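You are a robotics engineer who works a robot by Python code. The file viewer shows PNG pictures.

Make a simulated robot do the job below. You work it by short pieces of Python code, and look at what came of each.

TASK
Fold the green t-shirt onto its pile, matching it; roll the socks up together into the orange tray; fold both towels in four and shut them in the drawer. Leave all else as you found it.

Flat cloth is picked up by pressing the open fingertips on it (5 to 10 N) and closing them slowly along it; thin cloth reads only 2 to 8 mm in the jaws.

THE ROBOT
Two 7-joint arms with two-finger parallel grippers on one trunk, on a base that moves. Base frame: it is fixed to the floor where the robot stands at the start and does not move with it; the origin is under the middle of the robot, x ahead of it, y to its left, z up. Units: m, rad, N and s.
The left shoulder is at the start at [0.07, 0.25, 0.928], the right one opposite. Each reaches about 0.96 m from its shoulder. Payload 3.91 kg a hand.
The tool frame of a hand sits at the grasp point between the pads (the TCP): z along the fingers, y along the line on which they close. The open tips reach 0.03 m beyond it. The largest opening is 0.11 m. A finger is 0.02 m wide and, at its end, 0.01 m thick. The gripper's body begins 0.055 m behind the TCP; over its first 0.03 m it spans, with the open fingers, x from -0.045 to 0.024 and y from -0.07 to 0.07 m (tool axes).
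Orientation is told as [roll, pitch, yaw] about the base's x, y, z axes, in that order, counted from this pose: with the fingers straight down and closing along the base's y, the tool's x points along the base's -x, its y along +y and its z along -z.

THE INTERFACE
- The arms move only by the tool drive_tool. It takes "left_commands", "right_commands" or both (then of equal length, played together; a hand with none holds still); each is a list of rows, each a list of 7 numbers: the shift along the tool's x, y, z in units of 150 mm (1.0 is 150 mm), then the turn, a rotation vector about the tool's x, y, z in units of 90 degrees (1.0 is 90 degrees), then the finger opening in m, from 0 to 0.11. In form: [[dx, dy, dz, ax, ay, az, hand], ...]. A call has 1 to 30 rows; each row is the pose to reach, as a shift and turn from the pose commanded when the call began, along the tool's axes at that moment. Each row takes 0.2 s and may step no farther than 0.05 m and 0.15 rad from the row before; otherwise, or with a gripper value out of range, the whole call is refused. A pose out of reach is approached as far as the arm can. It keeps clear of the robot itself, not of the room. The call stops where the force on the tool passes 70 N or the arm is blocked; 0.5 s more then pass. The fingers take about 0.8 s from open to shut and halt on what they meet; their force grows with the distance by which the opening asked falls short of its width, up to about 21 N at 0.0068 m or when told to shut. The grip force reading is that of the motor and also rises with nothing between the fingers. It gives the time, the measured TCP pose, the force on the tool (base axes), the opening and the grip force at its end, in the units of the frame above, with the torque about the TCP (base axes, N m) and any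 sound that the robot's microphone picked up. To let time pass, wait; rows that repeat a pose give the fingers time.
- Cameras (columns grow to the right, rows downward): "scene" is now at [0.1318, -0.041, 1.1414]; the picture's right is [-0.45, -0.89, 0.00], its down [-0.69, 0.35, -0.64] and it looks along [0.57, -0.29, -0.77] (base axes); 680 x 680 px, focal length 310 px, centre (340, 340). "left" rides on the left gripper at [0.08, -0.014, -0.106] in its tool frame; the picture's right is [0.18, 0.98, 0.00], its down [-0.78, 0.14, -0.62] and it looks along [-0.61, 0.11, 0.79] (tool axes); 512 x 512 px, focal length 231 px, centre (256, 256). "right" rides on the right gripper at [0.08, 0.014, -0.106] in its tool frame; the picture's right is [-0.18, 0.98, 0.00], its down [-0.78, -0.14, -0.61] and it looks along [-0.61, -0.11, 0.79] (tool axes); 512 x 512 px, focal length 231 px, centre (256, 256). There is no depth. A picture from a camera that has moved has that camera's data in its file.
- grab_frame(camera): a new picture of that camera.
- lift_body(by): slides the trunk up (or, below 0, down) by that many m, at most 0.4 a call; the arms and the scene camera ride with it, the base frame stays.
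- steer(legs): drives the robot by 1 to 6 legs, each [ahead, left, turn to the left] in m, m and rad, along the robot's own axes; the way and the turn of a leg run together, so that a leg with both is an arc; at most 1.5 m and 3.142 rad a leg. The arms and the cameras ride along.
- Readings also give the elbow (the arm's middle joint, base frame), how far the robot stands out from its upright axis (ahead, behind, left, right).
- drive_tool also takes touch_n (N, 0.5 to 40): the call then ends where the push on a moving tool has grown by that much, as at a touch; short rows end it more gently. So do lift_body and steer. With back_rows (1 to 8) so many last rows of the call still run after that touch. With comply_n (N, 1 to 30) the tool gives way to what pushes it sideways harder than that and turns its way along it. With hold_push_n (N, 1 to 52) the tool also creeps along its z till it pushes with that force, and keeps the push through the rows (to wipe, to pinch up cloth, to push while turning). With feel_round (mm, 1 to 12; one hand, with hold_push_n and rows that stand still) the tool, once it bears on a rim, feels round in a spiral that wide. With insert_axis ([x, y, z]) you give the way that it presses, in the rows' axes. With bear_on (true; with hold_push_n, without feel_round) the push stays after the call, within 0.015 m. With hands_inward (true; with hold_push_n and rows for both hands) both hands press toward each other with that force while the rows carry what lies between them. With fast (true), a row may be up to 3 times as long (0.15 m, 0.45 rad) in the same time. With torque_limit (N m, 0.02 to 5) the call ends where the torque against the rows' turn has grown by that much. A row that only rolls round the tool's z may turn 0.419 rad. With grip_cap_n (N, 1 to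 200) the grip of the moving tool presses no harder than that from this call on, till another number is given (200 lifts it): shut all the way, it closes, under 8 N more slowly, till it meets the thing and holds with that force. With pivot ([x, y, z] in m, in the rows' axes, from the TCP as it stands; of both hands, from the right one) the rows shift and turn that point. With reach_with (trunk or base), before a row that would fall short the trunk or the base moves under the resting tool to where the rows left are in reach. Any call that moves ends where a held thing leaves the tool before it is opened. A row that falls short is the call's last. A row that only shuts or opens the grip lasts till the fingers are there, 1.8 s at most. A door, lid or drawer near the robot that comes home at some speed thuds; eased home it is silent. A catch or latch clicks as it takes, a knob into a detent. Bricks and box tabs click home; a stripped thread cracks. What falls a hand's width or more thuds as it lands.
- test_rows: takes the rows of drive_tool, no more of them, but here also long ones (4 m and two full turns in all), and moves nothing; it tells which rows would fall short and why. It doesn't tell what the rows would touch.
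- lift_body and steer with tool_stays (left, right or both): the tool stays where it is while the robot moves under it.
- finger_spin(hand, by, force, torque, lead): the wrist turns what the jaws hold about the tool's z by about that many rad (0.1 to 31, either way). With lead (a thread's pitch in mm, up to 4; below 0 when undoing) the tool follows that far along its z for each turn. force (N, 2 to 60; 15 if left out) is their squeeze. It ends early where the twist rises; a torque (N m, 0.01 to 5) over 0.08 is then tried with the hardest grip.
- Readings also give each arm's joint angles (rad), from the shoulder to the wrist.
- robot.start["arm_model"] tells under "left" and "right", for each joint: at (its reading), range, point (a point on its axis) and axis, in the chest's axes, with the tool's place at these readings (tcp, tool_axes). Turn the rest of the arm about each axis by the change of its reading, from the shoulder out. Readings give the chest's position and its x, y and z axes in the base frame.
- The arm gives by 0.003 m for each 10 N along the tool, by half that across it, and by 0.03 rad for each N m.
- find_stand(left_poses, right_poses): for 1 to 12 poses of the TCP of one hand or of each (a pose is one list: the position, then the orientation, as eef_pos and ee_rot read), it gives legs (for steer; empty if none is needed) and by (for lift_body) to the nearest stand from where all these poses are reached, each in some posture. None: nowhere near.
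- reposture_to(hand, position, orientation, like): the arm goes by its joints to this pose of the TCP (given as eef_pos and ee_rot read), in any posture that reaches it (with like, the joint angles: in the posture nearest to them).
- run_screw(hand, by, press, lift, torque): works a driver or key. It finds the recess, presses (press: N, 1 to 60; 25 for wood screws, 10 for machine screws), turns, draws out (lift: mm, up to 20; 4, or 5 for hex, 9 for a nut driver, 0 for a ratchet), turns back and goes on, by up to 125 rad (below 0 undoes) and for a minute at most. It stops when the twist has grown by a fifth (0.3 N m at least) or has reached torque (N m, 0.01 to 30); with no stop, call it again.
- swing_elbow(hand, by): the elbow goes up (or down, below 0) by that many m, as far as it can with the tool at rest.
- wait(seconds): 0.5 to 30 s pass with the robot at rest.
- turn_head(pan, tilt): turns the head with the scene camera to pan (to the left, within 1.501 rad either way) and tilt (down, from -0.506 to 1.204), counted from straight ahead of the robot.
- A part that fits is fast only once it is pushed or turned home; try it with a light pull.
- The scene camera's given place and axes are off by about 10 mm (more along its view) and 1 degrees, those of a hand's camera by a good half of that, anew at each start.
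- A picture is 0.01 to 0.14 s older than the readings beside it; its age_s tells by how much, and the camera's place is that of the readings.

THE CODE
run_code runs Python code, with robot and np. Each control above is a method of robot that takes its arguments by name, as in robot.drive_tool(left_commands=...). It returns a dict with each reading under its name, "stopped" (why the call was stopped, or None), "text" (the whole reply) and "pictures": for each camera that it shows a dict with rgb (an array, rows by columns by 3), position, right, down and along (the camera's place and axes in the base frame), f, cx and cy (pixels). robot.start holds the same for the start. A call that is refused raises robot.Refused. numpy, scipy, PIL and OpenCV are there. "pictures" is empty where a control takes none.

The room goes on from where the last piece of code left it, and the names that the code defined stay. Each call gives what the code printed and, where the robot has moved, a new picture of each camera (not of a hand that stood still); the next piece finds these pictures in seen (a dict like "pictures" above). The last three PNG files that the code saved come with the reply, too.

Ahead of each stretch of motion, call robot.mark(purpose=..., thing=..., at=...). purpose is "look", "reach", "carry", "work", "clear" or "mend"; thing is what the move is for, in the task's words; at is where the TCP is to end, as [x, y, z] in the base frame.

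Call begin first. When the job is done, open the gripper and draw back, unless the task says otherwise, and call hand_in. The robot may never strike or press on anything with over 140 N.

Request:
begin()

```text
The code runs in /workdir/runs/start0.
t: 0.0
left_eef_pos: [0.5017, 0.0056, 0.8801]
left_ee_rot: [-0.004, 0.007, 0.002]
left_ft_force: [0.0, 0.0, 0.0]
left_ft_torque: [0.0, 0.0, 0.0]
left_finger_gap: 0.1102
left_gripper_force: 0.0
left_joint angles: [1.826, 0.354, -1.491, 1.789, 1.847, -1.676, 1.461]
left_elbow: [0.4392, 0.3701, 1.026]
right_eef_pos: [0.4309, -0.3795, 0.8111]
right_ee_rot: [-0.002, 0.002, 0.007]
right_ft_force: [0.0, 0.0, 0.0]
right_ft_torque: [0.0, 0.0, 0.0]
right_finger_gap: 0.1102
right_gripper_force: 0.0
right_joint angles: [1.789, 1.365, -1.583, 2.196, 1.723, -1.709, 0.834]
right_elbow: [0.169, -0.637, 0.95]
trunk travel left (down, up): [-0.363, 0.577]
robot x, y, heading: [0.0, 0.0021, 0.005]
stands out: [0.55, 0.29, 0.43, 0.71]
chest position: [0.0032, -0.0013, 0.928]
chest axes: [[1.0, 0.0, -0.0034], [0.0, 1.0, 0.0014], [0.0034, -0.0014, 1.0]]
head pan, tilt: [-0.468, 0.88]
at 0 s; pictures: scene, right, left
```

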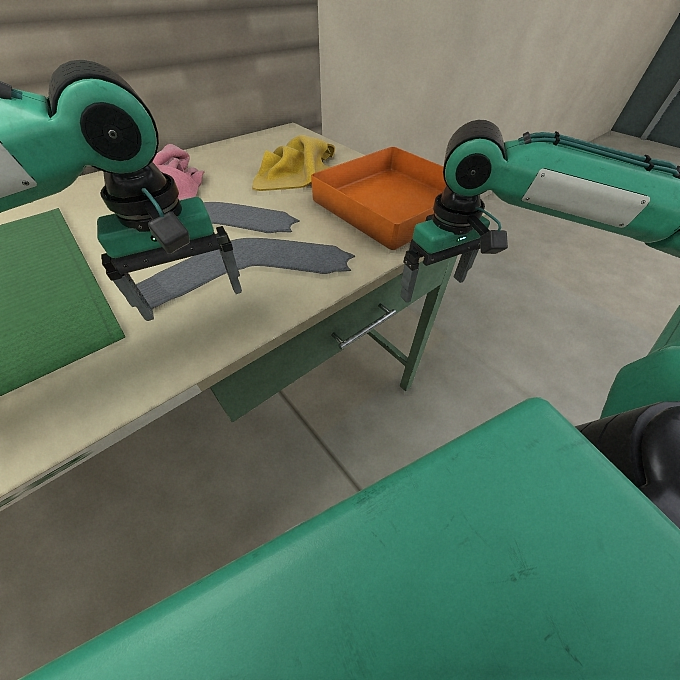

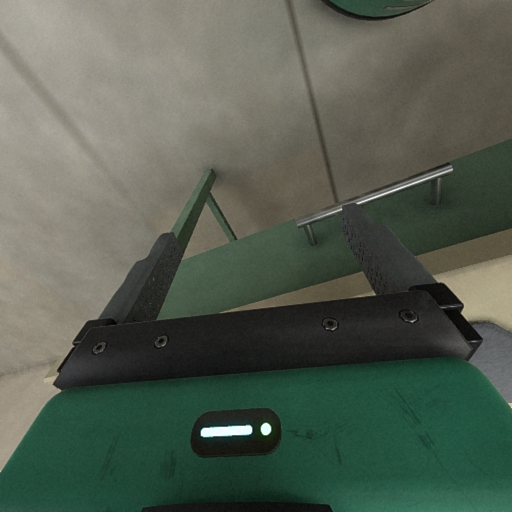

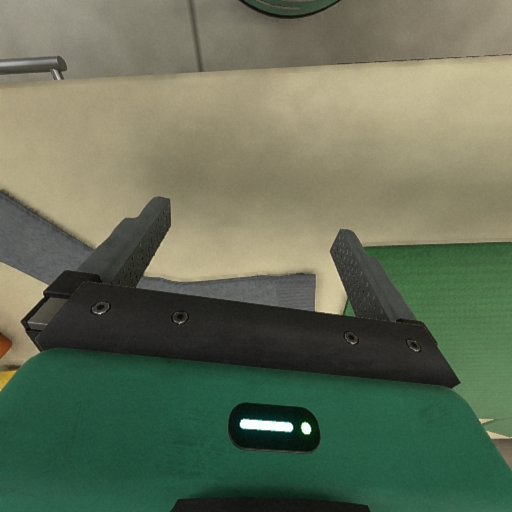

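```python
import json
from PIL import Image
def show(d,ind=0):
    for k,v in d.items():
        if k=='pictures':
            for c,p in v.items():
                print(c,{kk:(vv if kk!='rgb' else vv.shape) for kk,vv in p.items()})
        else: print(k,v)
show(robot.start)
print([m for m in dir(robot) if not m.startswith('_')])
P0=robot.start['pictures']
robot.mark(purpose="look",thing="the table with the t-shirt and its pile",at=robot.start['left_eef_pos'])
r=robot.turn_head(pan=0.45,tilt=0.75)
print(r['text'])
print(r['pictures'].keys())
```

```text
stopped None
text t: 0.0
left_eef_pos: [0.5017, 0.0056, 0.8801]
left_ee_rot: [-0.004, 0.007, 0.002]
left_ft_force: [0.0, 0.0, 0.0]
left_ft_torque: [0.0, 0.0, 0.0]
left_finger_gap: 0.1102
left_gripper_force: 0.0
left_joint angles: [1.826, 0.354, -1.491, 1.789, 1.847, -1.676, 1.461]
left_elbow: [0.4392, 0.3701, 1.026]
right_eef_pos: [0.4309, -0.3795, 0.8111]
right_ee_rot: [-0.002, 0.002, 0.007]
right_ft_force: [0.0, 0.0, 0.0]
right_ft_torque: [0.0, 0.0, 0.0]
right_finger_gap: 0.1102
right_gripper_force: 0.0
right_joint angles: [1.789, 1.365, -1.583, 2.196, 1.723, -1.709, 0.834]
right_elbow: [0.169, -0.637, 0.95]
trunk travel left (down, up): [-0.363, 0.577]
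robot x, y, heading: [0.0, 0.0021, 0.005]
stands out: [0.55, 0.29, 0.43, 0.71]
chest position: [0.0032, -0.0013, 0.928]
chest axes: [[1.0, 0.0, -0.0034], [0.0, 1.0, 0.0014], [0.0034, -0.0014, 1.0]]
head pan, tilt: [-0.468, 0.88]
t 0.0
left_eef_pos [0.5017, 0.0056, 0.8801]
left_ee_rot [-0.004, 0.007, 0.002]
left_ft_force [0.0, 0.0, 0.0]
left_ft_torque [0.0, 0.0, 0.0]
left_finger_gap 0.1102
left_gripper_force 0.0
left_joint angles [1.826, 0.354, -1.491, 1.789, 1.847, -1.676, 1.461]
left_elbow [0.4392, 0.3701, 1.026]
right_eef_pos [0.4309, -0.3795, 0.8111]
right_ee_rot [-0.002, 0.002, 0.007]
right_ft_force [0.0, 0.0, 0.0]
right_ft_torque [0.0, 0.0, 0.0]
right_finger_gap 0.1102
right_gripper_force 0.0
right_joint angles [1.789, 1.365, -1.583, 2.196, 1.723, -1.709, 0.834]
right_elbow [0.169, -0.637, 0.95]
trunk travel left (down, up) [-0.363, 0.577]
robot x, y, heading [0.0, 0.0021, 0.005]
stands out [0.55, 0.29, 0.43, 0.71]
chest position [0.0032, -0.0013, 0.928]
chest axes [[1.0, 0.0, -0.0034], [0.0, 1.0, 0.0014], [0.0034, -0.0014, 1.0]]
head pan, tilt [-0.468, 0.88]
scene {'position': array([ 0.1318, -0.041 ,  1.1414]), 'right': array([-4.512e-01, -8.924e-01,  3.000e-04]), 'down': array([-0.6893,  0.3483, -0.6353]), 'along': array([ 0.5668, -0.2868, -0.7723]), 'f': 309.6, 'cx': 340.0, 'cy': 340.0, 'age_s': 0.054, 'rgb': (680, 680, 3)}
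right {'position': array([ 0.3507, -0.366 ,  0.9175]), 'right': array([ 0.1728,  0.985 , -0.0034]), 'down': array([ 0.7787, -0.1345,  0.6128]), 'along': array([ 0.6031, -0.1085, -0.7902]), 'f': 230.9, 'cx': 256.0, 'cy': 256.0, 'age_s': 0.054, 'rgb': (512, 512, 3)}
left {'position': array([ 0.422 , -0.0088,  0.987 ]), 'right': array([-0.1795,  0.9837, -0.004 ]), 'down': array([0.7805, 0.145 , 0.6081]), 'along': array([ 0.5988,  0.1061, -0.7939]), 'f': 230.9, 'cx': 256.0, 'cy': 256.0, 'age_s': 0.04, 'rgb': (512, 512, 3)}
arm_model {'left': {'at': [1.82527, 0.355, -1.49086, 1.78931, 1.84569, -1.67534, 1.46136], 'range': [[-1.15192, 2.96706], [-0.40143, 2.56563], [-2.56563, 2.56563], [0.03491, 2.51327], [-2.86234, 2.86234], [-2.00713, 2.00713], [-3.00197, 3.00197]], 'point': [[0.0669, 0.1757, 0.0003], [0.0669, 0.2513, 0.0002], [0.1757, 0.2931, 0.0288], [0.4358, 0.3718, 0.099], [0.468, 0.2576, 0.1175], [0.4958, 0.0091, 0.1455], [0.4958, 0.0087, 0.0905]], 'axis': [[0.0, -1.0, 0.0014], [-0.255, 0.0013, 0.9669], [-0.9066, -0.348, -0.2386], [0.2811, -0.0763, -0.9567], [-0.1106, 0.9876, -0.1112], [-0.9938, -0.1113, 0.0007], [-0.0001, 0.0069, 1.0]], 'slides': [False, False, False, False, False, False, False], 'tcp': [0.4958, 0.0078, -0.0445], 'tool_axes': [[-1.0, -0.002, -0.0001], [-0.002, 1.0, -0.0069], [0.0001, -0.0069, -1.0]]}, 'right': {'at': [1.78826, 1.3652, -1.58319, 2.19528, 1.72264, -1.70815, 0.83392], 'range': [[-1.15192, 2.96706], [-0.40143, 2.56563], [-2.56563, 2.56563], [0.03491, 2.51327], [-2.86234, 2.86234], [-2.00713, 2.00713], [-3.00197, 3.00197]], 'point': [[0.0669, -0.1731, 0.0008], [0.0669, -0.2487, 0.0009], [0.0908, -0.3662, 0.0064], [0.1657, -0.6362, 0.0234], [0.2583, -0.5622, 0.0427], [0.4245, -0.3765, 0.0772], [0.4248, -0.3767, 0.0222]], 'axis': [[0.0, -1.0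, 0.0014], [0.2191, -0.0014, -0.9757], [0.1992, -0.9789, 0.0461], [-0.2073, 0.0039, 0.9783], [0.6605, 0.7383, 0.137], [0.7447, -0.6673, 0.0058], [0.0044, -0.0038, -1.0]], 'slides': [False, False, False, False, False, False, False], 'tcp': [0.4254, -0.3772, -0.1128], 'tool_axes': [[-1.0, -0.0062, -0.0044], [-0.0062, 1.0, -0.0038], [0.0044, -0.0038, -1.0]]}}
['Refused', 'start']
t: 1.6
left_eef_pos: [0.5018, 0.0051, 0.8802]
left_ee_rot: [-0.004, 0.007, 0.002]
left_ft_force: [0.1, -0.1, 0.1]
left_ft_torque: [0.02, 0.01, 0.0]
left_finger_gap: 0.1102
left_gripper_force: 0.0
left_joint angles: [1.826, 0.353, -1.491, 1.787, 1.847, -1.677, 1.461]
left_elbow: [0.4392, 0.3701, 1.026]
right_eef_pos: [0.4308, -0.3799, 0.811]
right_ee_rot: [0.0, 0.003, 0.007]
right_ft_force: [-0.1, 0.0, -0.1]
right_ft_torque: [0.0, -0.02, 0.0]
right_finger_gap: 0.1102
right_gripper_force: 0.0
right_joint angles: [1.787, 1.367, -1.583, 2.194, 1.723, -1.709, 0.833]
right_elbow: [0.1689, -0.6381, 0.9501]
trunk travel left (down, up): [-0.363, 0.577]
robot x, y, heading: [0.0, 0.0021, 0.005]
stands out: [0.55, 0.29, 0.43, 0.71]
chest position: [0.0032, -0.0013, 0.928]
chest axes: [[1.0, 0.0, -0.0034], [0.0, 1.0, 0.0014], [0.0034, -0.0014, 1.0]]
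head pan, tilt: [0.45, 0.75]
dict_keys([])
at 2 s; pictures: scene
```

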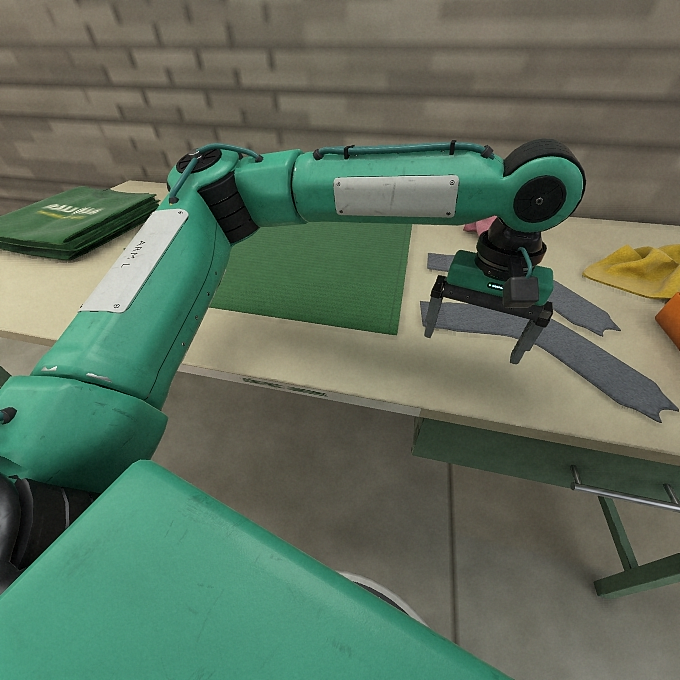

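```python
import cv2
from scipy.spatial.transform import Rotation as Rot, Slerp
R0=np.diag([-1.,1,-1])
def Rm(rpy): return Rot.from_euler('xyz',rpy).as_matrix()@R0
def rpy_of(R): return Rot.from_matrix(R@R0.T).as_euler('xyz')
def ray(p,u,v):
    d=np.array(p['along'])+np.array(p['right'])*(u-p['cx'])/p['f']+np.array(p['down'])*(v-p['cy'])/p['f']
    return np.array(p['position']),d/np.linalg.norm(d)
def hit(p,u,v,z):
    o,d=ray(p,u,v); return o+d*(z-o[2])/d[2]
def proj(p,X):
    d=np.array(X,float)-np.array(p['position'])
    zc=d@np.array(p['along'])
    return np.stack([p['cx']+p['f']*(d@np.array(p['right']))/zc,p['cy']+p['f']*(d@np.array(p['down']))/zc],-1)
def tri(obs):
    A=np.zeros((3,3));b=np.zeros(3)
    for p,u,v in obs:
        o,d=ray(p,u,v);M=np.eye(3)-np.outer(d,d);A+=M;b+=M@o
    X=np.linalg.solve(A,b)
    return X,[np.round(proj(p,X)-[u,v],1) for p,u,v in obs]
def crop(p,box,s=3,name='crop.png'):
    im=Image.fromarray(p['rgb']).crop(box); im=im.resize((im.width*s,im.height*s),Image.LANCZOS); im.save(name)
def ortho(p,z,xr,yr,res=0.001,name=None,grid=0.1):
    # picture: up = +x, left = +y
    xs=np.arange(xr[1],xr[0],-res); ys=np.arange(yr[1],yr[0],-res)
    X,Y=np.meshgrid(xs,ys,indexing='ij')
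    Pw=np.stack([X,Y,np.full_like(X,z)],-1)
    uv=proj(p,Pw).astype(np.float32)
    im=cv2.remap(p['rgb'],uv[...,0]-0.5,uv[...,1]-0.5,cv2.INTER_CUBIC)
    im[((Pw-np.array(p['position']))@np.array(p['along']))<=0]=0
    im=np.ascontiguousarray(im)
    if grid:
        ov=im.copy()
        for x in np.arange(np.ceil(xr[0]/grid)*grid,xr[1],grid):
            i=int(round((xr[1]-x)/res)); cv2.line(ov,(0,i),(im.shape[1],i),(255,255,255),1)
        for y in np.arange(np.ceil(yr[0]/grid)*grid,yr[1],grid):
            j=int(round((yr[1]-y)/res)); cv2.line(ov,(j,0),(j,im.shape[0]),(255,255,255),1)
        im=cv2.addWeighted(ov,0.3,im,0.7,0)
        for x in np.arange(np.ceil(xr[0]/grid)*grid,xr[1],grid):
            i=int(round((xr[1]-x)/res)); cv2.putText(im,'%.2f'%x,(2,i-2),0,0.4,(255,255,0),1)
        for y in np.arange(np.ceil(yr[0]/grid)*grid,yr[1],grid):
            j=int(round((yr[1]-y)/res)); cv2.putText(im,'%.2f'%y,(j+2,12),0,0.4,(0,255,255),1)
    if name: Image.fromarray(im).save(name)
    return im
S1=seen['scene']
print({k:v for k,v in S1.items() if k!='rgb'})
print(tri([(S1,398,334),(P0['left'],361,247),(P0['scene'],125,337)]))
print(tri([(S1,419,330),(P0['left'],315,274)]))
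print(tri([(P0['scene'],338,346),(P0['right'],452,167),(S1,574,487)]))
print(tri([(P0['scene'],394,311),(P0['right'],297,223)]))
crop(S1,(0,160,200,300),5,'a.png')
```

```text
{'position': array([0.1394, 0.0398, 1.1533]), 'right': array([ 0.4358, -0.9   , -0.0027]), 'down': array([-0.6165, -0.2963, -0.7295]), 'along': array([ 0.6558,  0.3196, -0.684 ]), 'f': 309.6, 'cx': 340.0, 'cy': 340.0, 'age_s': 0.025}
(array([0.53732625, 0.11756369, 0.79401652]), [array([2.8, 2.4]), array([-2.7,  0.2]), array([-7. ,  0.5])])
(array([0.60182546, 0.0989201 , 0.76626569]), [array([-0.2, -0.7]), array([-0.5, -0.9])])
(array([ 0.45186972, -0.1926971 ,  0.68802566]), [array([-2.9,  1.8]), array([-0.8,  1. ]), array([5.1, 1.8])])
(array([ 0.48587951, -0.34394137,  0.68725078]), [array([-0.4, -0.6]), array([-0.4, -1.3])])
at 2 s; pictures: a.png
```

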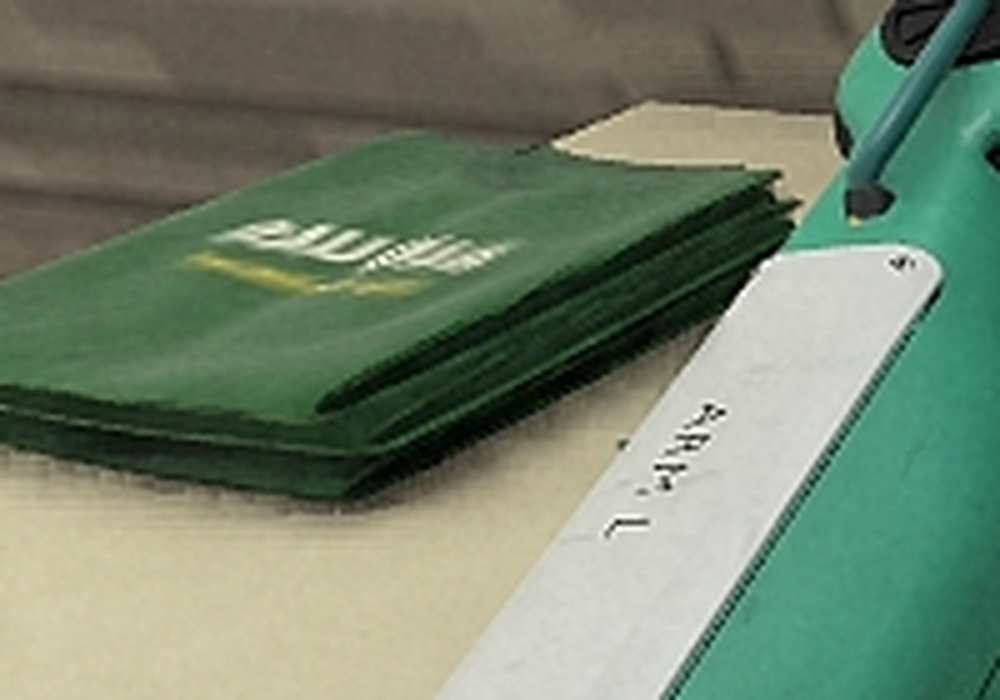

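```python
ortho(S1,0.77,(0.3,1.3),(-0.5,1.4),0.002,'a.png')
ortho(P0['scene'],0.77,(0.3,1.3),(-0.9,0.5),0.002,'b.png')
```

```text
at 2 s; pictures: a.png, b.png
```

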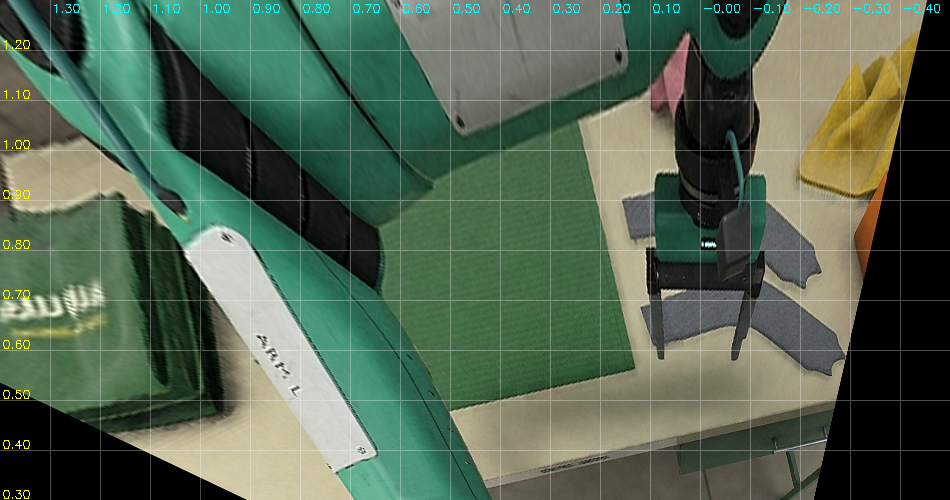

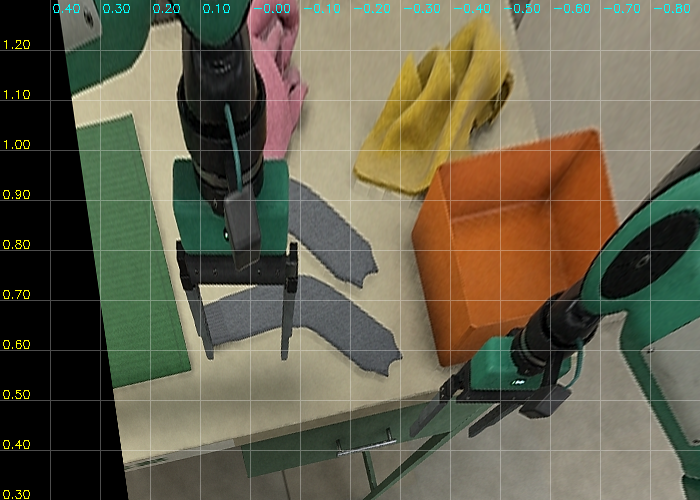

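```python
ST={'r':r}
def upd(res):
    ST['r']=res; return res
def cur(h):
    q=ST['r']; return np.array(q[h+'_eef_pos']),Rm(q[h+'_ee_rot']),q[h+'_finger_gap']
GAP={'left':0.11,'right':0.11}
def brief(q=None):
    q=q or ST['r']
    print('t',q['t'],'stopped',q['stopped'],'base',q['robot x, y, heading'],'chestz',q['chest position'][2])
    for h in('left','right'):
        print(' ',h,q[h+'_eef_pos'],q[h+'_ee_rot'],'F',q[h+'_ft_force'],'gap',q[h+'_finger_gap'],'gf',q[h+'_gripper_force'],'elb',q[h+'_elbow'])
    known=('t:','left_','right_','trunk travel','robot x','stands out','chest ','head pan')
    for l in q['text'].split('\n'):
        if not l.startswith(known): print('  >>',l)
def to_rows(h,poses,ref=None):
    p0,Rr,_=ref or cur(h)
    rows=[]
    for p,R,g in poses:
        d=Rr.T@(np.array(p)-p0)/0.15
        a=Rot.from_matrix(Rr.T@R).as_rotvec()/(np.pi/2)
        rows.append([*map(float,d),*map(float,a),float(np.clip(g,0,0.11))])
    return rows
def path(h,wps,n=None,step=0.04,rstep=0.12,smooth=True,ease=True,start=None):
    """wps: list of (pos,R or None,gap or None). returns poses sampled along rounded polyline"""
    p0,Rr,_=start or cur(h)
    P=[p0];Rs=[Rr];G=[start[2] if start else GAP[h]]
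    for p,R,g in wps:
        P.append(np.array(p,float) if p is not None else P[-1]);Rs.append(Rs[-1] if R is None else R);G.append(G[-1] if g is None else g)
    P=np.array(P)
    c=[max(np.linalg.norm(P[i+1]-P[i])/step,Rot.from_matrix(Rs[i].T@Rs[i+1]).magnitude()/rstep,0.3) for i in range(len(P)-1)]
    s=np.r_[0,np.cumsum(c)]
    if n is None: n=int(np.ceil(s[-1]+(1 if ease else 0)))
    u=np.arange(1,n+1)/n
    if ease and n>=4:
        v=np.ones(n);v[0]=0.6;v[-1]=0.5;u=np.cumsum(v)/v.sum()
    t=np.clip(u*s[-1],0,s[-1])
    sl=Slerp(s,Rot.from_matrix(np.array(Rs)))
    f=lambda t:np.stack([np.interp(t,s,P[:,k]) for k in range(3)],-1)
    Q=f(t)
    if smooth and len(P)>2:
        w=np.minimum(np.minimum(t,s[-1]-t),0.8)
        Q=(f(t-w)+2*Q+f(t+w))/4
    return [(Q[i],sl(t[i]).as_matrix(),float(np.interp(t[i],s,G))) for i in range(n)]
def run(L=None,Rt=None,**kw):
    a={}
    if L is not None and Rt is not None:
        n=max(len(L),len(Rt));L=L+[L[-1]]*(n-len(L));Rt=Rt+[Rt[-1]]*(n-len(Rt))
    n=len(L if L is not None else Rt)
    for i in range(0,n,30):
        if L is not None: a['left_commands']=to_rows('left',L[i:i+30])
        if Rt is not None: a['right_commands']=to_rows('right',Rt[i:i+30])
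        q=upd(robot.drive_tool(**a,**kw))
        if L is not None: GAP['left']=L[i:i+30][-1][2]
        if Rt is not None: GAP['right']=Rt[i:i+30][-1][2]
        if q['stopped']: break
    return q
def both(lw,rw,**k):
    n=max(len(path('left',lw,**k)),len(path('right',rw,**k)))
    return path('left',lw,n=n,**k),path('right',rw,n=n,**k)
def test(L=None,Rt=None):
    a={}
    if L is not None: a['left_commands']=to_rows('left',L[:30])
    if Rt is not None: a['right_commands']=to_rows('right',Rt[:30])
    q=robot.test_rows(**a); print(q['text']); return q
L,Rt=both([([0.36,0.42,0.88],Rm([0,0,0]),0.11)],[([0.36,-0.42,0.88],Rm([0,0,0]),0.11)])
test(L,Rt)
```

```text
every row is in reach
at 2 s; pictures: scene
```

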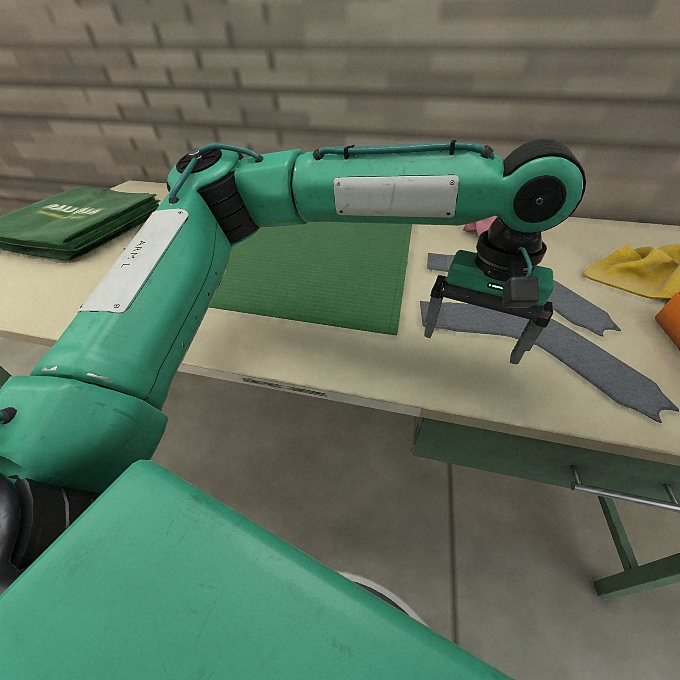

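```python
robot.mark(purpose="look",thing="green t-shirt",at=[0.24,0.75,0.95])
upd(robot.lift_body(by=0.3)); brief()
L,Rt=both([([0.30,0.40,0.95],Rm([0,0,0]),0.11)],[([0.30,-0.40,0.95],Rm([0,0,0]),0.11)])
test(L,Rt)
run(L,Rt); brief()
# arc to (-0.02,0.27), heading 0.22
upd(robot.steer(legs=[[0.01,0.27,0.215]])); brief()
upd(robot.turn_head(pan=0.1,tilt=0.75)); brief()
print(ST['r']['text'])
```

```text
t 6.2 stopped None base [0.0, 0.0021, 0.005] chestz 1.227
  left [0.5025, 0.0052, 1.1797] [-0.004, 0.007, 0.002] F [0.3, -0.4, 0.4] gap 0.1102 gf 0.2 elb [0.439, 0.3701, 1.3261]
  right [0.4312, -0.3797, 1.1102] [0.0, 0.003, 0.007] F [-0.5, 0.1, 0.1] gap 0.1102 gf 0.1 elb [0.168, -0.6382, 1.2501]
every row is in reach
t 10.1 stopped None base [0.0, 0.0021, 0.005] chestz 1.2287
  left [0.2992, 0.4012, 0.9495] [0.0, -0.002, -0.002] F [0.4, -0.1, 0.4] gap 0.1102 gf 0.1 elb [0.037, 0.649, 1.2298]
  right [0.2984, -0.3993, 0.9522] [-0.005, 0.0, -0.002] F [-0.2, 0.1, 0.3] gap 0.1102 gf 0.0 elb [0.0379, -0.6489, 1.2279]
  >> left joints allow a turn about the tool's z of: [3.84, -2.094]
  >> right joints allow a turn about the tool's z of: [2.094, -3.84]
t 12.4 stopped None base [-0.0198, 0.2666, 0.224] chestz 1.2287
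  left [0.1825, 0.7262, 0.9494] [-0.002, 0.0, 0.223] F [0.5, -0.1, -0.1] gap 0.1102 gf 0.1 elb [-0.1279, 0.9089, 1.23]
  right [0.3596, -0.0538, 0.9525] [-0.007, 0.0, 0.222] F [-0.3, 0.0, 0.3] gap 0.1102 gf 0.1 elb [0.1619, -0.3561, 1.2269]
t 13.7 stopped None base [-0.0198, 0.2664, 0.224] chestz 1.2286
  left [0.183, 0.7253, 0.9497] [0.0, -0.002, 0.222] F [0.6, 0.1, -0.3] gap 0.1102 gf 0.1 elb [-0.1279, 0.9089, 1.23]
  right [0.3596, -0.0549, 0.952] [-0.005, 0.0, 0.222] F [-0.2, 0.0, 0.6] gap 0.1102 gf 0.0 elb [0.161, -0.357, 1.227]
t: 13.7
left_eef_pos: [0.183, 0.7253, 0.9497]
left_ee_rot: [0.0, -0.002, 0.222]
left_ft_force: [0.6, 0.1, -0.3]
left_ft_torque: [-0.01, 0.07, 0.0]
left_finger_gap: 0.1102
left_gripper_force: 0.1
left_joint angles: [1.414, 1.702, -1.77, 2.485, 1.295, -1.339, 0.813]
left_elbow: [-0.1279, 0.9089, 1.23]
right_eef_pos: [0.3596, -0.0549, 0.952]
right_ee_rot: [-0.005, 0.0, 0.222]
right_ft_force: [-0.2, 0.0, 0.6]
right_ft_torque: [0.01, -0.02, 0.0]
right_finger_gap: 0.1102
right_gripper_force: 0.0
right_joint angles: [1.468, 1.698, -1.813, 2.494, 1.295, -1.358, 0.827]
right_elbow: [0.161, -0.357, 1.227]
trunk travel left (down, up): [-0.664, 0.276]
robot x, y, heading: [-0.0198, 0.2664, 0.224]
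stands out: [0.36, 0.29, 0.72, 0.72]
chest position: [-0.0185, 0.2683, 1.2286]
chest axes: [[0.9751, 0.2218, -0.0014], [-0.2218, 0.9751, 0.0], [0.0014, 0.0003, 1.0]]
head pan, tilt: [0.101, 0.75]
at 14 s; pictures: scene, right, left
```

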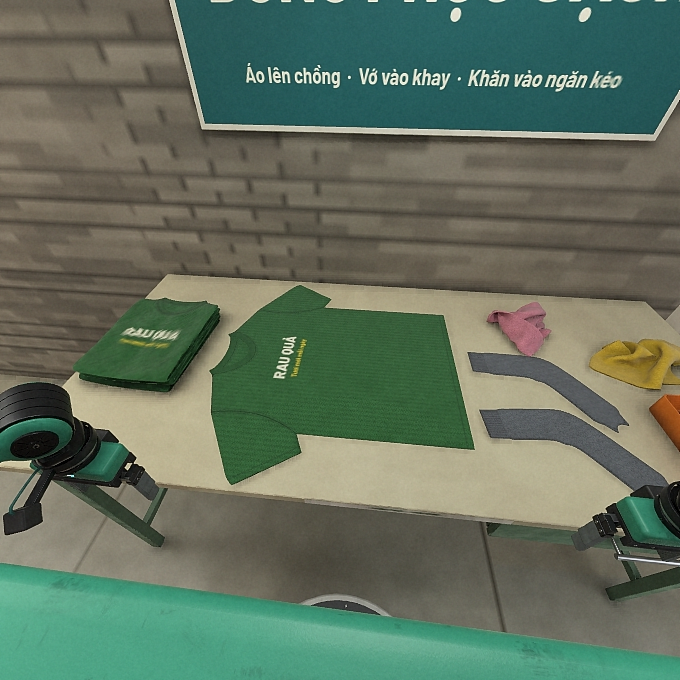

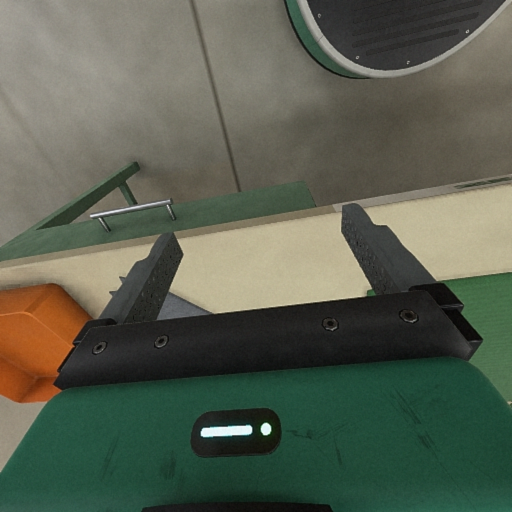

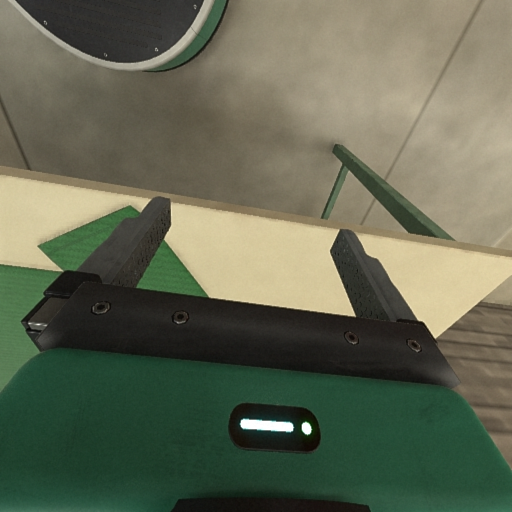

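```python
S2=seen['scene'];L2=seen['left'];R2=seen['right']
print({k:v for k,v in S2.items() if k!='rgb'})
crop(S2,(60,270,280,420),5,'a.png')
crop(S2,(190,270,490,500),4,'b.png')
crop(S2,(450,270,680,520),4,'c.png')
print(tri([(S2,474.5,449),(S1,398,334),(P0['scene'],125,337)]))
print(tri([(S2,444.5,315.5),(P0['scene'],59,208.5)]))
print(tri([(S2,232,485),(L2,131,205)]))
print(tri([(S2,301.5,453),(L2,38,245)]))
print(tri([(S2,490,437),(S1,420,330),(P0['left'],315,274)]))
```

```text
{'position': array([0.1207, 0.3097, 1.4541]), 'right': array([ 3.184e-01, -9.480e-01, -1.000e-04]), 'down': array([-0.6477, -0.2174, -0.7302]), 'along': array([ 0.6922,  0.2326, -0.6832]), 'f': 309.6, 'cx': 340.0, 'cy': 340.0, 'age_s': 0.028}
(array([0.56095338, 0.12355612, 0.77171925]), [array([ 0.3, -1.1]), array([2. , 2.5]), array([-4. ,  0.7])])
(array([1.04662665, 0.23165877, 0.77648684]), [array([ 0.7, -0.6]), array([-0.3,  1.3])])
(array([0.2920578 , 0.60237507, 0.79307531]), [array([-0.1,  4.4]), array([1.2, 6.8])])
(array([0.39985779, 0.49177101, 0.79965551]), [array([0.6, 3.8]), array([1.7, 5.7])])
(array([0.59402959, 0.09381026, 0.77709819]), [array([-1.3,  1.2]), array([ 1.4, -1.8]), array([-0.6, -0.3])])
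at 14 s; pictures: a.png, b.png, c.png
```

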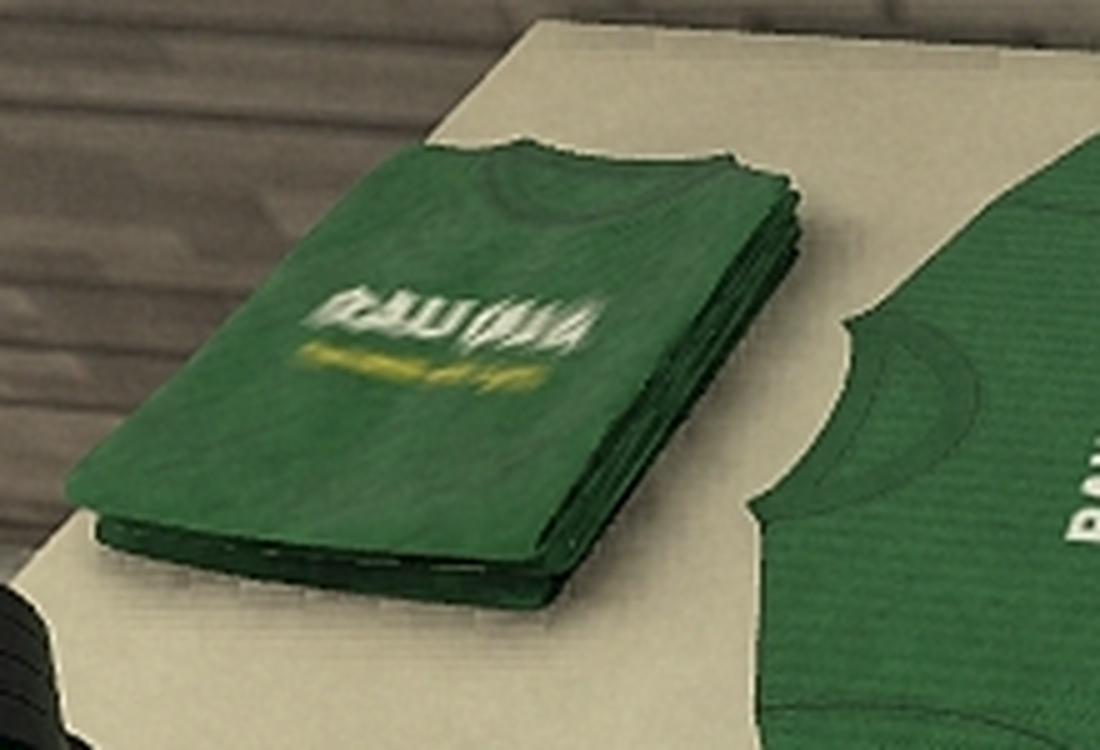

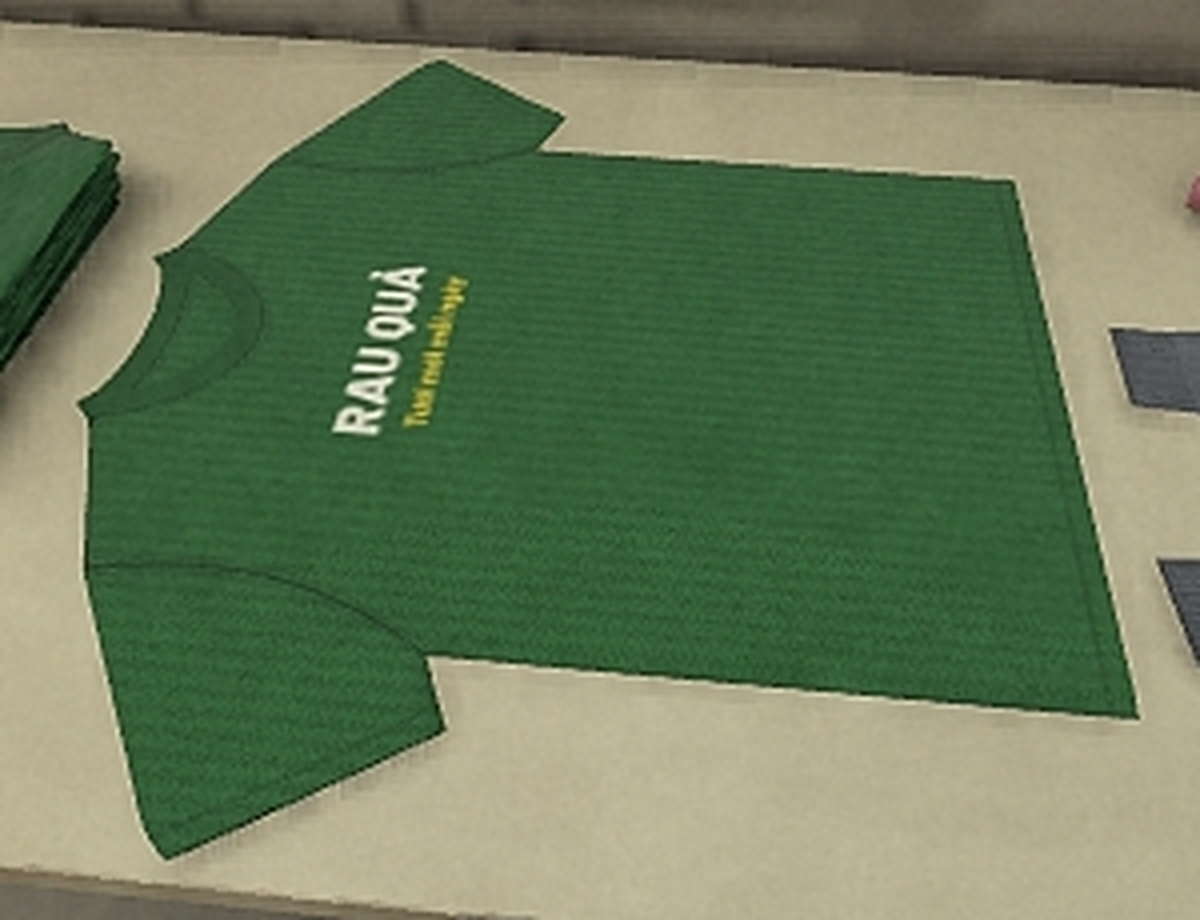

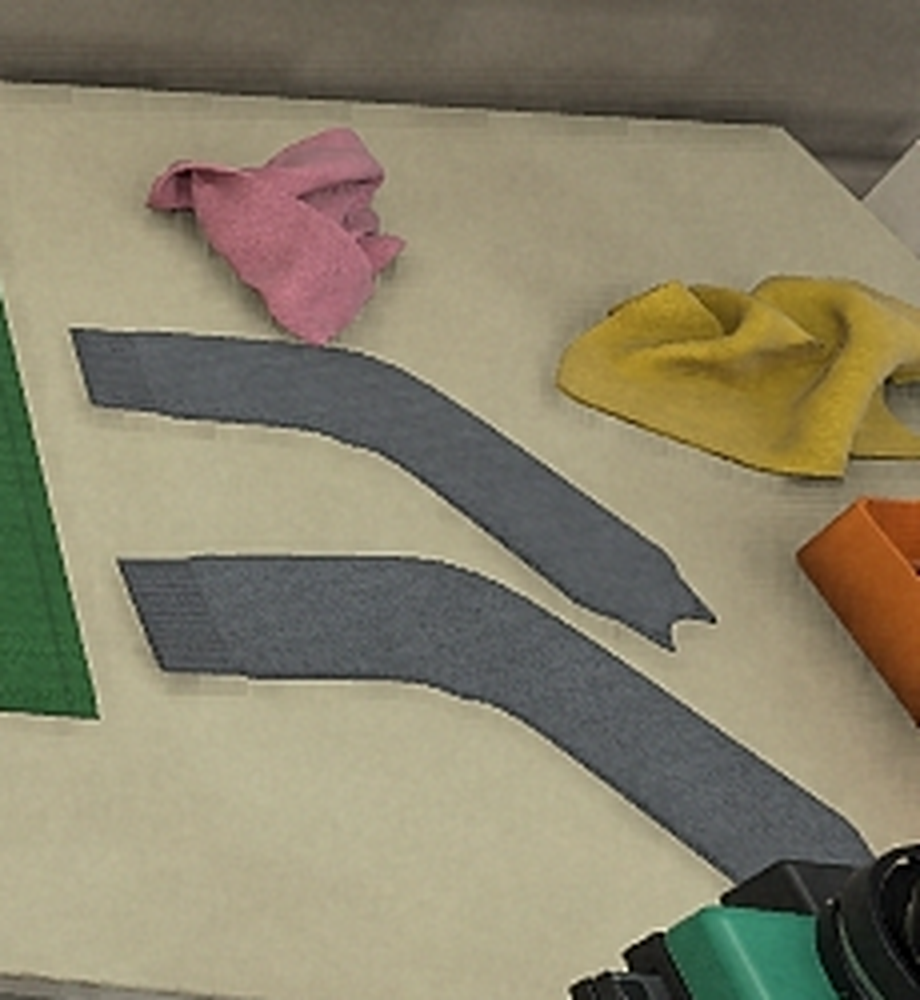

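```python
ZT=0.775
for uv in [(190,487),(570,529),(168,274),(645,302),(62,386)]:
    print(uv,hit(S2,*uv,ZT).round(3))
a=hit(S2,190,487,ZT);b=hit(S2,570,529,ZT);print(np.arctan2(*(b-a)[[0,1]]*[1,-1]))
a=hit(S2,168,274,ZT);b=hit(S2,645,302,ZT);print(np.arctan2(*(b-a)[[0,1]]*[1,-1]))
PSI=0.224
def RZ(a): return Rot.from_euler('z',a).as_matrix()
def W(a,b=None,z=None):
    v=np.array(a,float) if b is None else np.array([a,b,z],float)
    return v@RZ(PSI).T
def T(p): return np.array(p,float)@RZ(PSI)
def camT(p):
    q=dict(p)
    for k in('position','right','down','along'): q[k]=T(p[k])
    return q
ortho(camT(S2),ZT,(0.35,1.4),(-0.9,1.15),0.0015,'a.png')
```

```text
(190, 487) [0.273 0.698 0.775]
(570, 529) [ 0.441 -0.054  0.775]
(168, 274) [0.962 1.347 0.775]
(645, 302) [ 1.362 -0.462  0.775]
(62, 386) [0.387 1.212 0.775]
0.22097280261939037
0.21781292636344793
at 14 s; pictures: a.png
```

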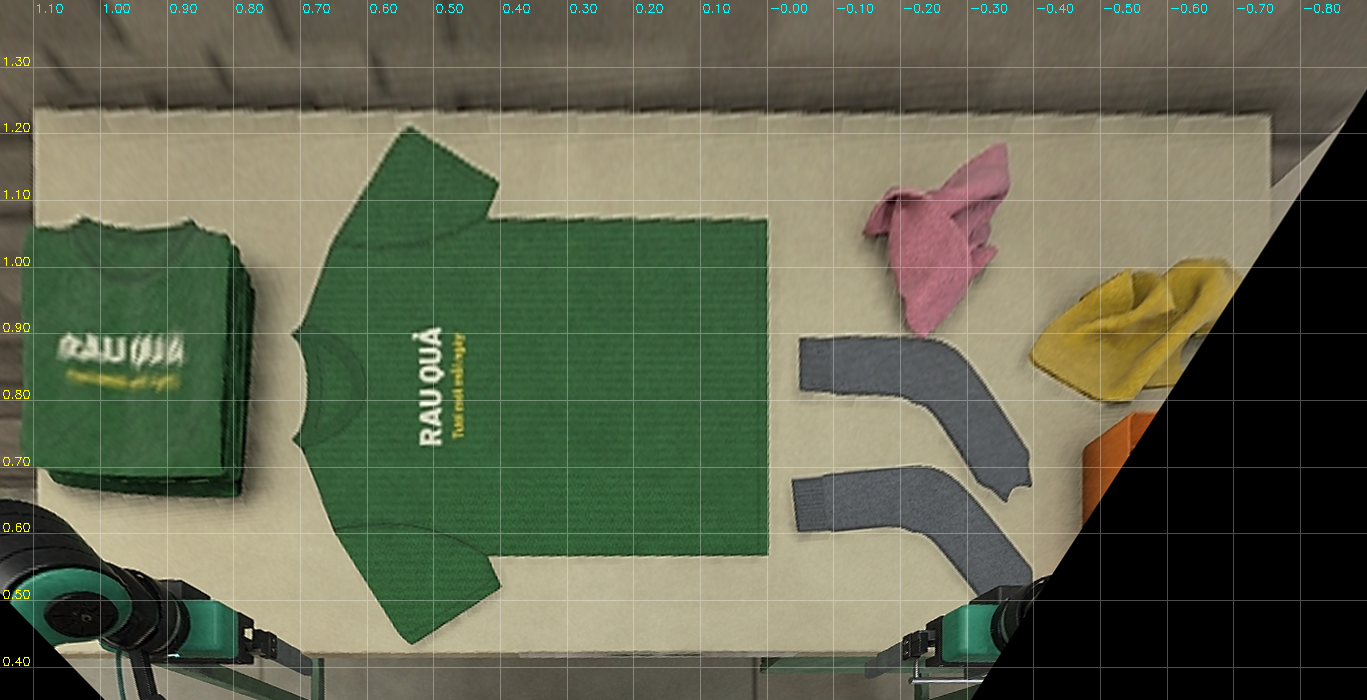

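```python
def cur(h):
    q=ST['r']; return T(q[h+'_eef_pos']),RZ(-PSI)@Rm(q[h+'_ee_rot']),q[h+'_finger_gap']
def brief(q=None):
    q=q or ST['r']
    bx=q['robot x, y, heading']
    print('t',q['t'],'stopped',q['stopped'],'baseT',T([bx[0],bx[1],0])[:2].round(3),round(bx[2]-PSI,3),'chestz',q['chest position'][2])
    for h in('left','right'):
        print(' ',h,T(q[h+'_eef_pos']).round(4),rpy_of(RZ(-PSI)@Rm(q[h+'_ee_rot'])).round(3),'F',T(q[h+'_ft_force']).round(1),'gap',q[h+'_finger_gap'],'gf',q[h+'_gripper_force'],'elb',T(q[h+'_elbow']).round(2))
    known=('t:','left_','right_','trunk travel','robot x','stands out','chest ','head pan')
    for l in q['text'].split('\n'):
        if not l.startswith(known): print('  >>',l)
def mark(purpose,thing,at): robot.mark(purpose=purpose,thing=thing,at=[float(x) for x in W(at)])
def Y(deg,ta=0,tb=0):
    # yaw in degrees; ta: fingers lean toward +a by deg; tb: toward +b
    return Rot.from_rotvec(np.radians([tb,-ta,0])).as_matrix()@Rm([0,0,np.radians(deg)])
def baseT():
    bx=ST['r']['robot x, y, heading']; return np.r_[T([bx[0],bx[1],0])[:2],bx[2]-PSI]
def goto(a,b,th=0,**kw):
    x=baseT(); d=np.array([a-x[0],b-x[1],0])@RZ(x[2]); dt=th-x[2]
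    if abs(dt)>1e-3:
        s,c=np.sin(dt)/dt,(1-np.cos(dt))/dt
        d[:2]=np.linalg.solve([[s,-c],[c,s]],d[:2])
    return upd(robot.steer(legs=[[float(d[0]),float(d[1]),float(dt)]],**kw))
LOG=[]
def snap(*cams):
    out=[]
    for c in cams:
        q=robot.grab_frame(camera=c); p=camT(q['pictures'][c]); p['cam']=c; p['r']=ST['r']; out.append(p); LOG.append(p)
    return out if len(out)>1 else out[0]
mark("reach","green t-shirt",[0.675,0.655,0.90])
goto(0.19,0.34,0); brief()
L,Rt=both([([0.675,0.655,0.90],Y(-90),0.05)],[([0.675,0.02,0.90],Y(90),0.05)])
test(L,Rt)
run(L,Rt); brief()
```

```text
t 15.7 stopped None baseT [0.19  0.342] -0.001 chestz 1.2286
  left [0.489  0.7416 0.95  ] [ 0.    -0.002 -0.004] F [ 0.4 -0.3  0.2] gap 0.1102 gf 0.2 elb [0.23 0.99 1.23]
  right [ 0.4857 -0.0583  0.9522] [-0.005  0.    -0.006] F [-0.3  0.2  0.7] gap 0.1102 gf 0.0 elb [ 0.23 -0.31  1.23]
every row is in reach
t 20.3 stopped None baseT [0.19  0.342] -0.001 chestz 1.2293
  left [0.675  0.6549 0.9008] [ 0.002  0.002 -1.57 ] F [0.1 0.2 0. ] gap 0.049 gf 0.2 elb [0.46 0.94 1.2 ]
  right [0.6753 0.0198 0.8996] [0.002 0.002 1.57 ] F [ 0.2 -0.   0.6] gap 0.049 gf 0.0 elb [ 0.45 -0.26  1.2 ]
  >> left joints allow a turn about the tool's z of: [2.443, -3.665]
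  >> right joints allow a turn about the tool's z of: [3.665, -2.269]
at 20 s; pictures: scene, right, left
```

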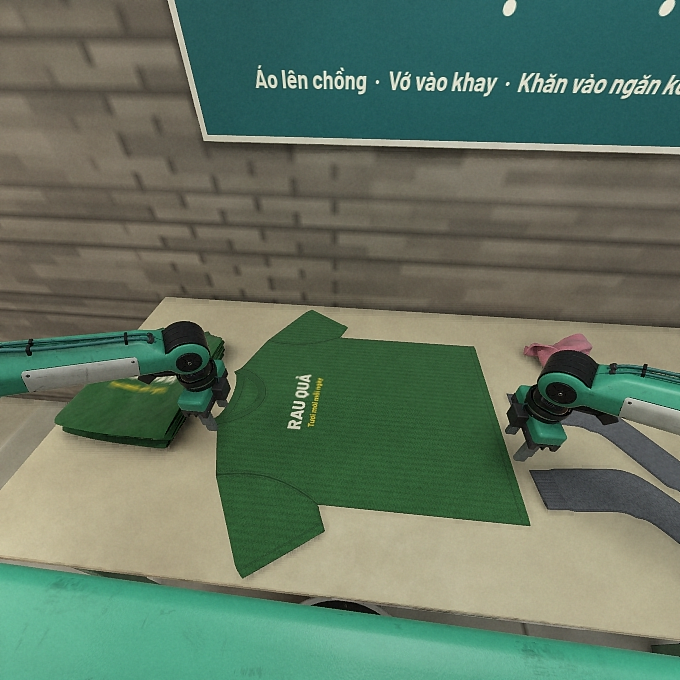

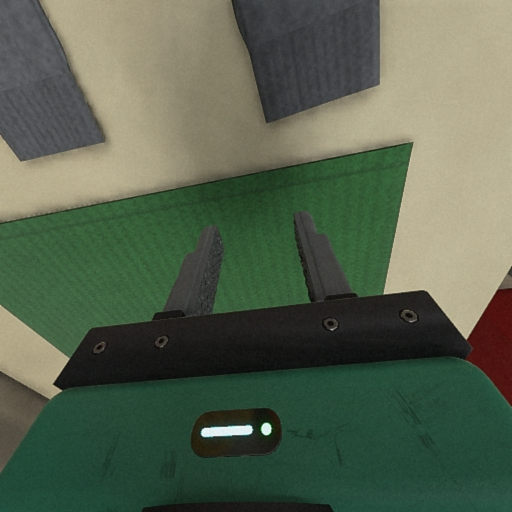

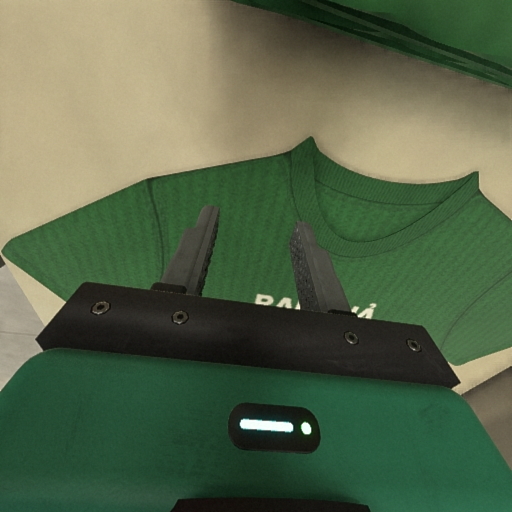

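```python
from scipy.optimize import least_squares
def tag(p,c):
    q=camT(p);q['cam']=c;return q
IM={'S0':tag(P0['scene'],'scene'),'S1':tag(S1,'scene'),'S2':tag(S2,'scene'),'S3':tag(seen['scene'],'scene'),
    'L0':tag(P0['left'],'left'),'L2':tag(L2,'left'),'L3':tag(seen['left'],'left'),
    'R0':tag(P0['right'],'right'),'R2':tag(R2,'right'),'R3':tag(seen['right'],'right')}
OBS={
'hemN':[('S0',125,337),('S1',398,334),('S2',474.5,449),('S3',530,525),('R3',412,143),('R2',367,291)],
'hemF':[('S0',59,208.5),('S2',444.5,315.5),('S3',474,346.5)],
'slN':[('S2',232,485),('S3',242,578),('L2',131,205)],
'slN2':[('S2',301.5,453),('S3',325,531),('L2',38,245)],
'colN':[('S2',209.5,371),('L3',312,136)],
'colF':[('S2',229,334),('S3',235,371),('L3',478,171)],
'skNN':[('S2',490.5,437),('S3',548,509),('R3',380,84),('S1',420,330),('L0',315,274)],
'skNF':[('S2',479.5,410),('S3',529,470),('R3',268,123),('S1',420,301)],
'skFN':[('S2',473,371),('R3',105,142),('S1',427,268)],
'skFF':[('S2',467.5,352),('R3',21,160),('S1',428,253)],
'tabFL':[('S2',168,274),('S3',165,297),('S1',128,180)],
'tabFR':[('S2',645,302),('S0',294,123)],
'slF':[('S2',300,285),('S3',312,310)],
'slF2':[('S2',331,299.5),('S3',348,326)],
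'seamN':[('S2',211.5,411.5),('S3',216,475),('L3',147,179)],
}
def montage(items,name,rad=12,s=5,cols=10):
    tiles=[]
    for lab,p,u,v in items:
        M=np.array([[s,0,(rad-u+0.5)*s-0.5],[0,s,(rad-v+0.5)*s-0.5]],float)
        t=cv2.warpAffine(p['rgb'],M,(2*rad*s,2*rad*s),flags=cv2.INTER_CUBIC)
        cv2.circle(t,(rad*s,rad*s),2,(255,0,0),-1);cv2.putText(t,lab,(2,12),0,0.4,(255,255,0),1);tiles.append(t)
    while len(tiles)%cols: tiles.append(np.zeros_like(tiles[0]))
    Image.fromarray(np.vstack([np.hstack(tiles[i:i+cols]) for i in range(0,len(tiles),cols)])).save(name)
montage([(k+' '+i,IM[i],u,v) for k,o in OBS.items() for i,u,v in o],'a.png')
```

```text
at 20 s; pictures: a.png
```

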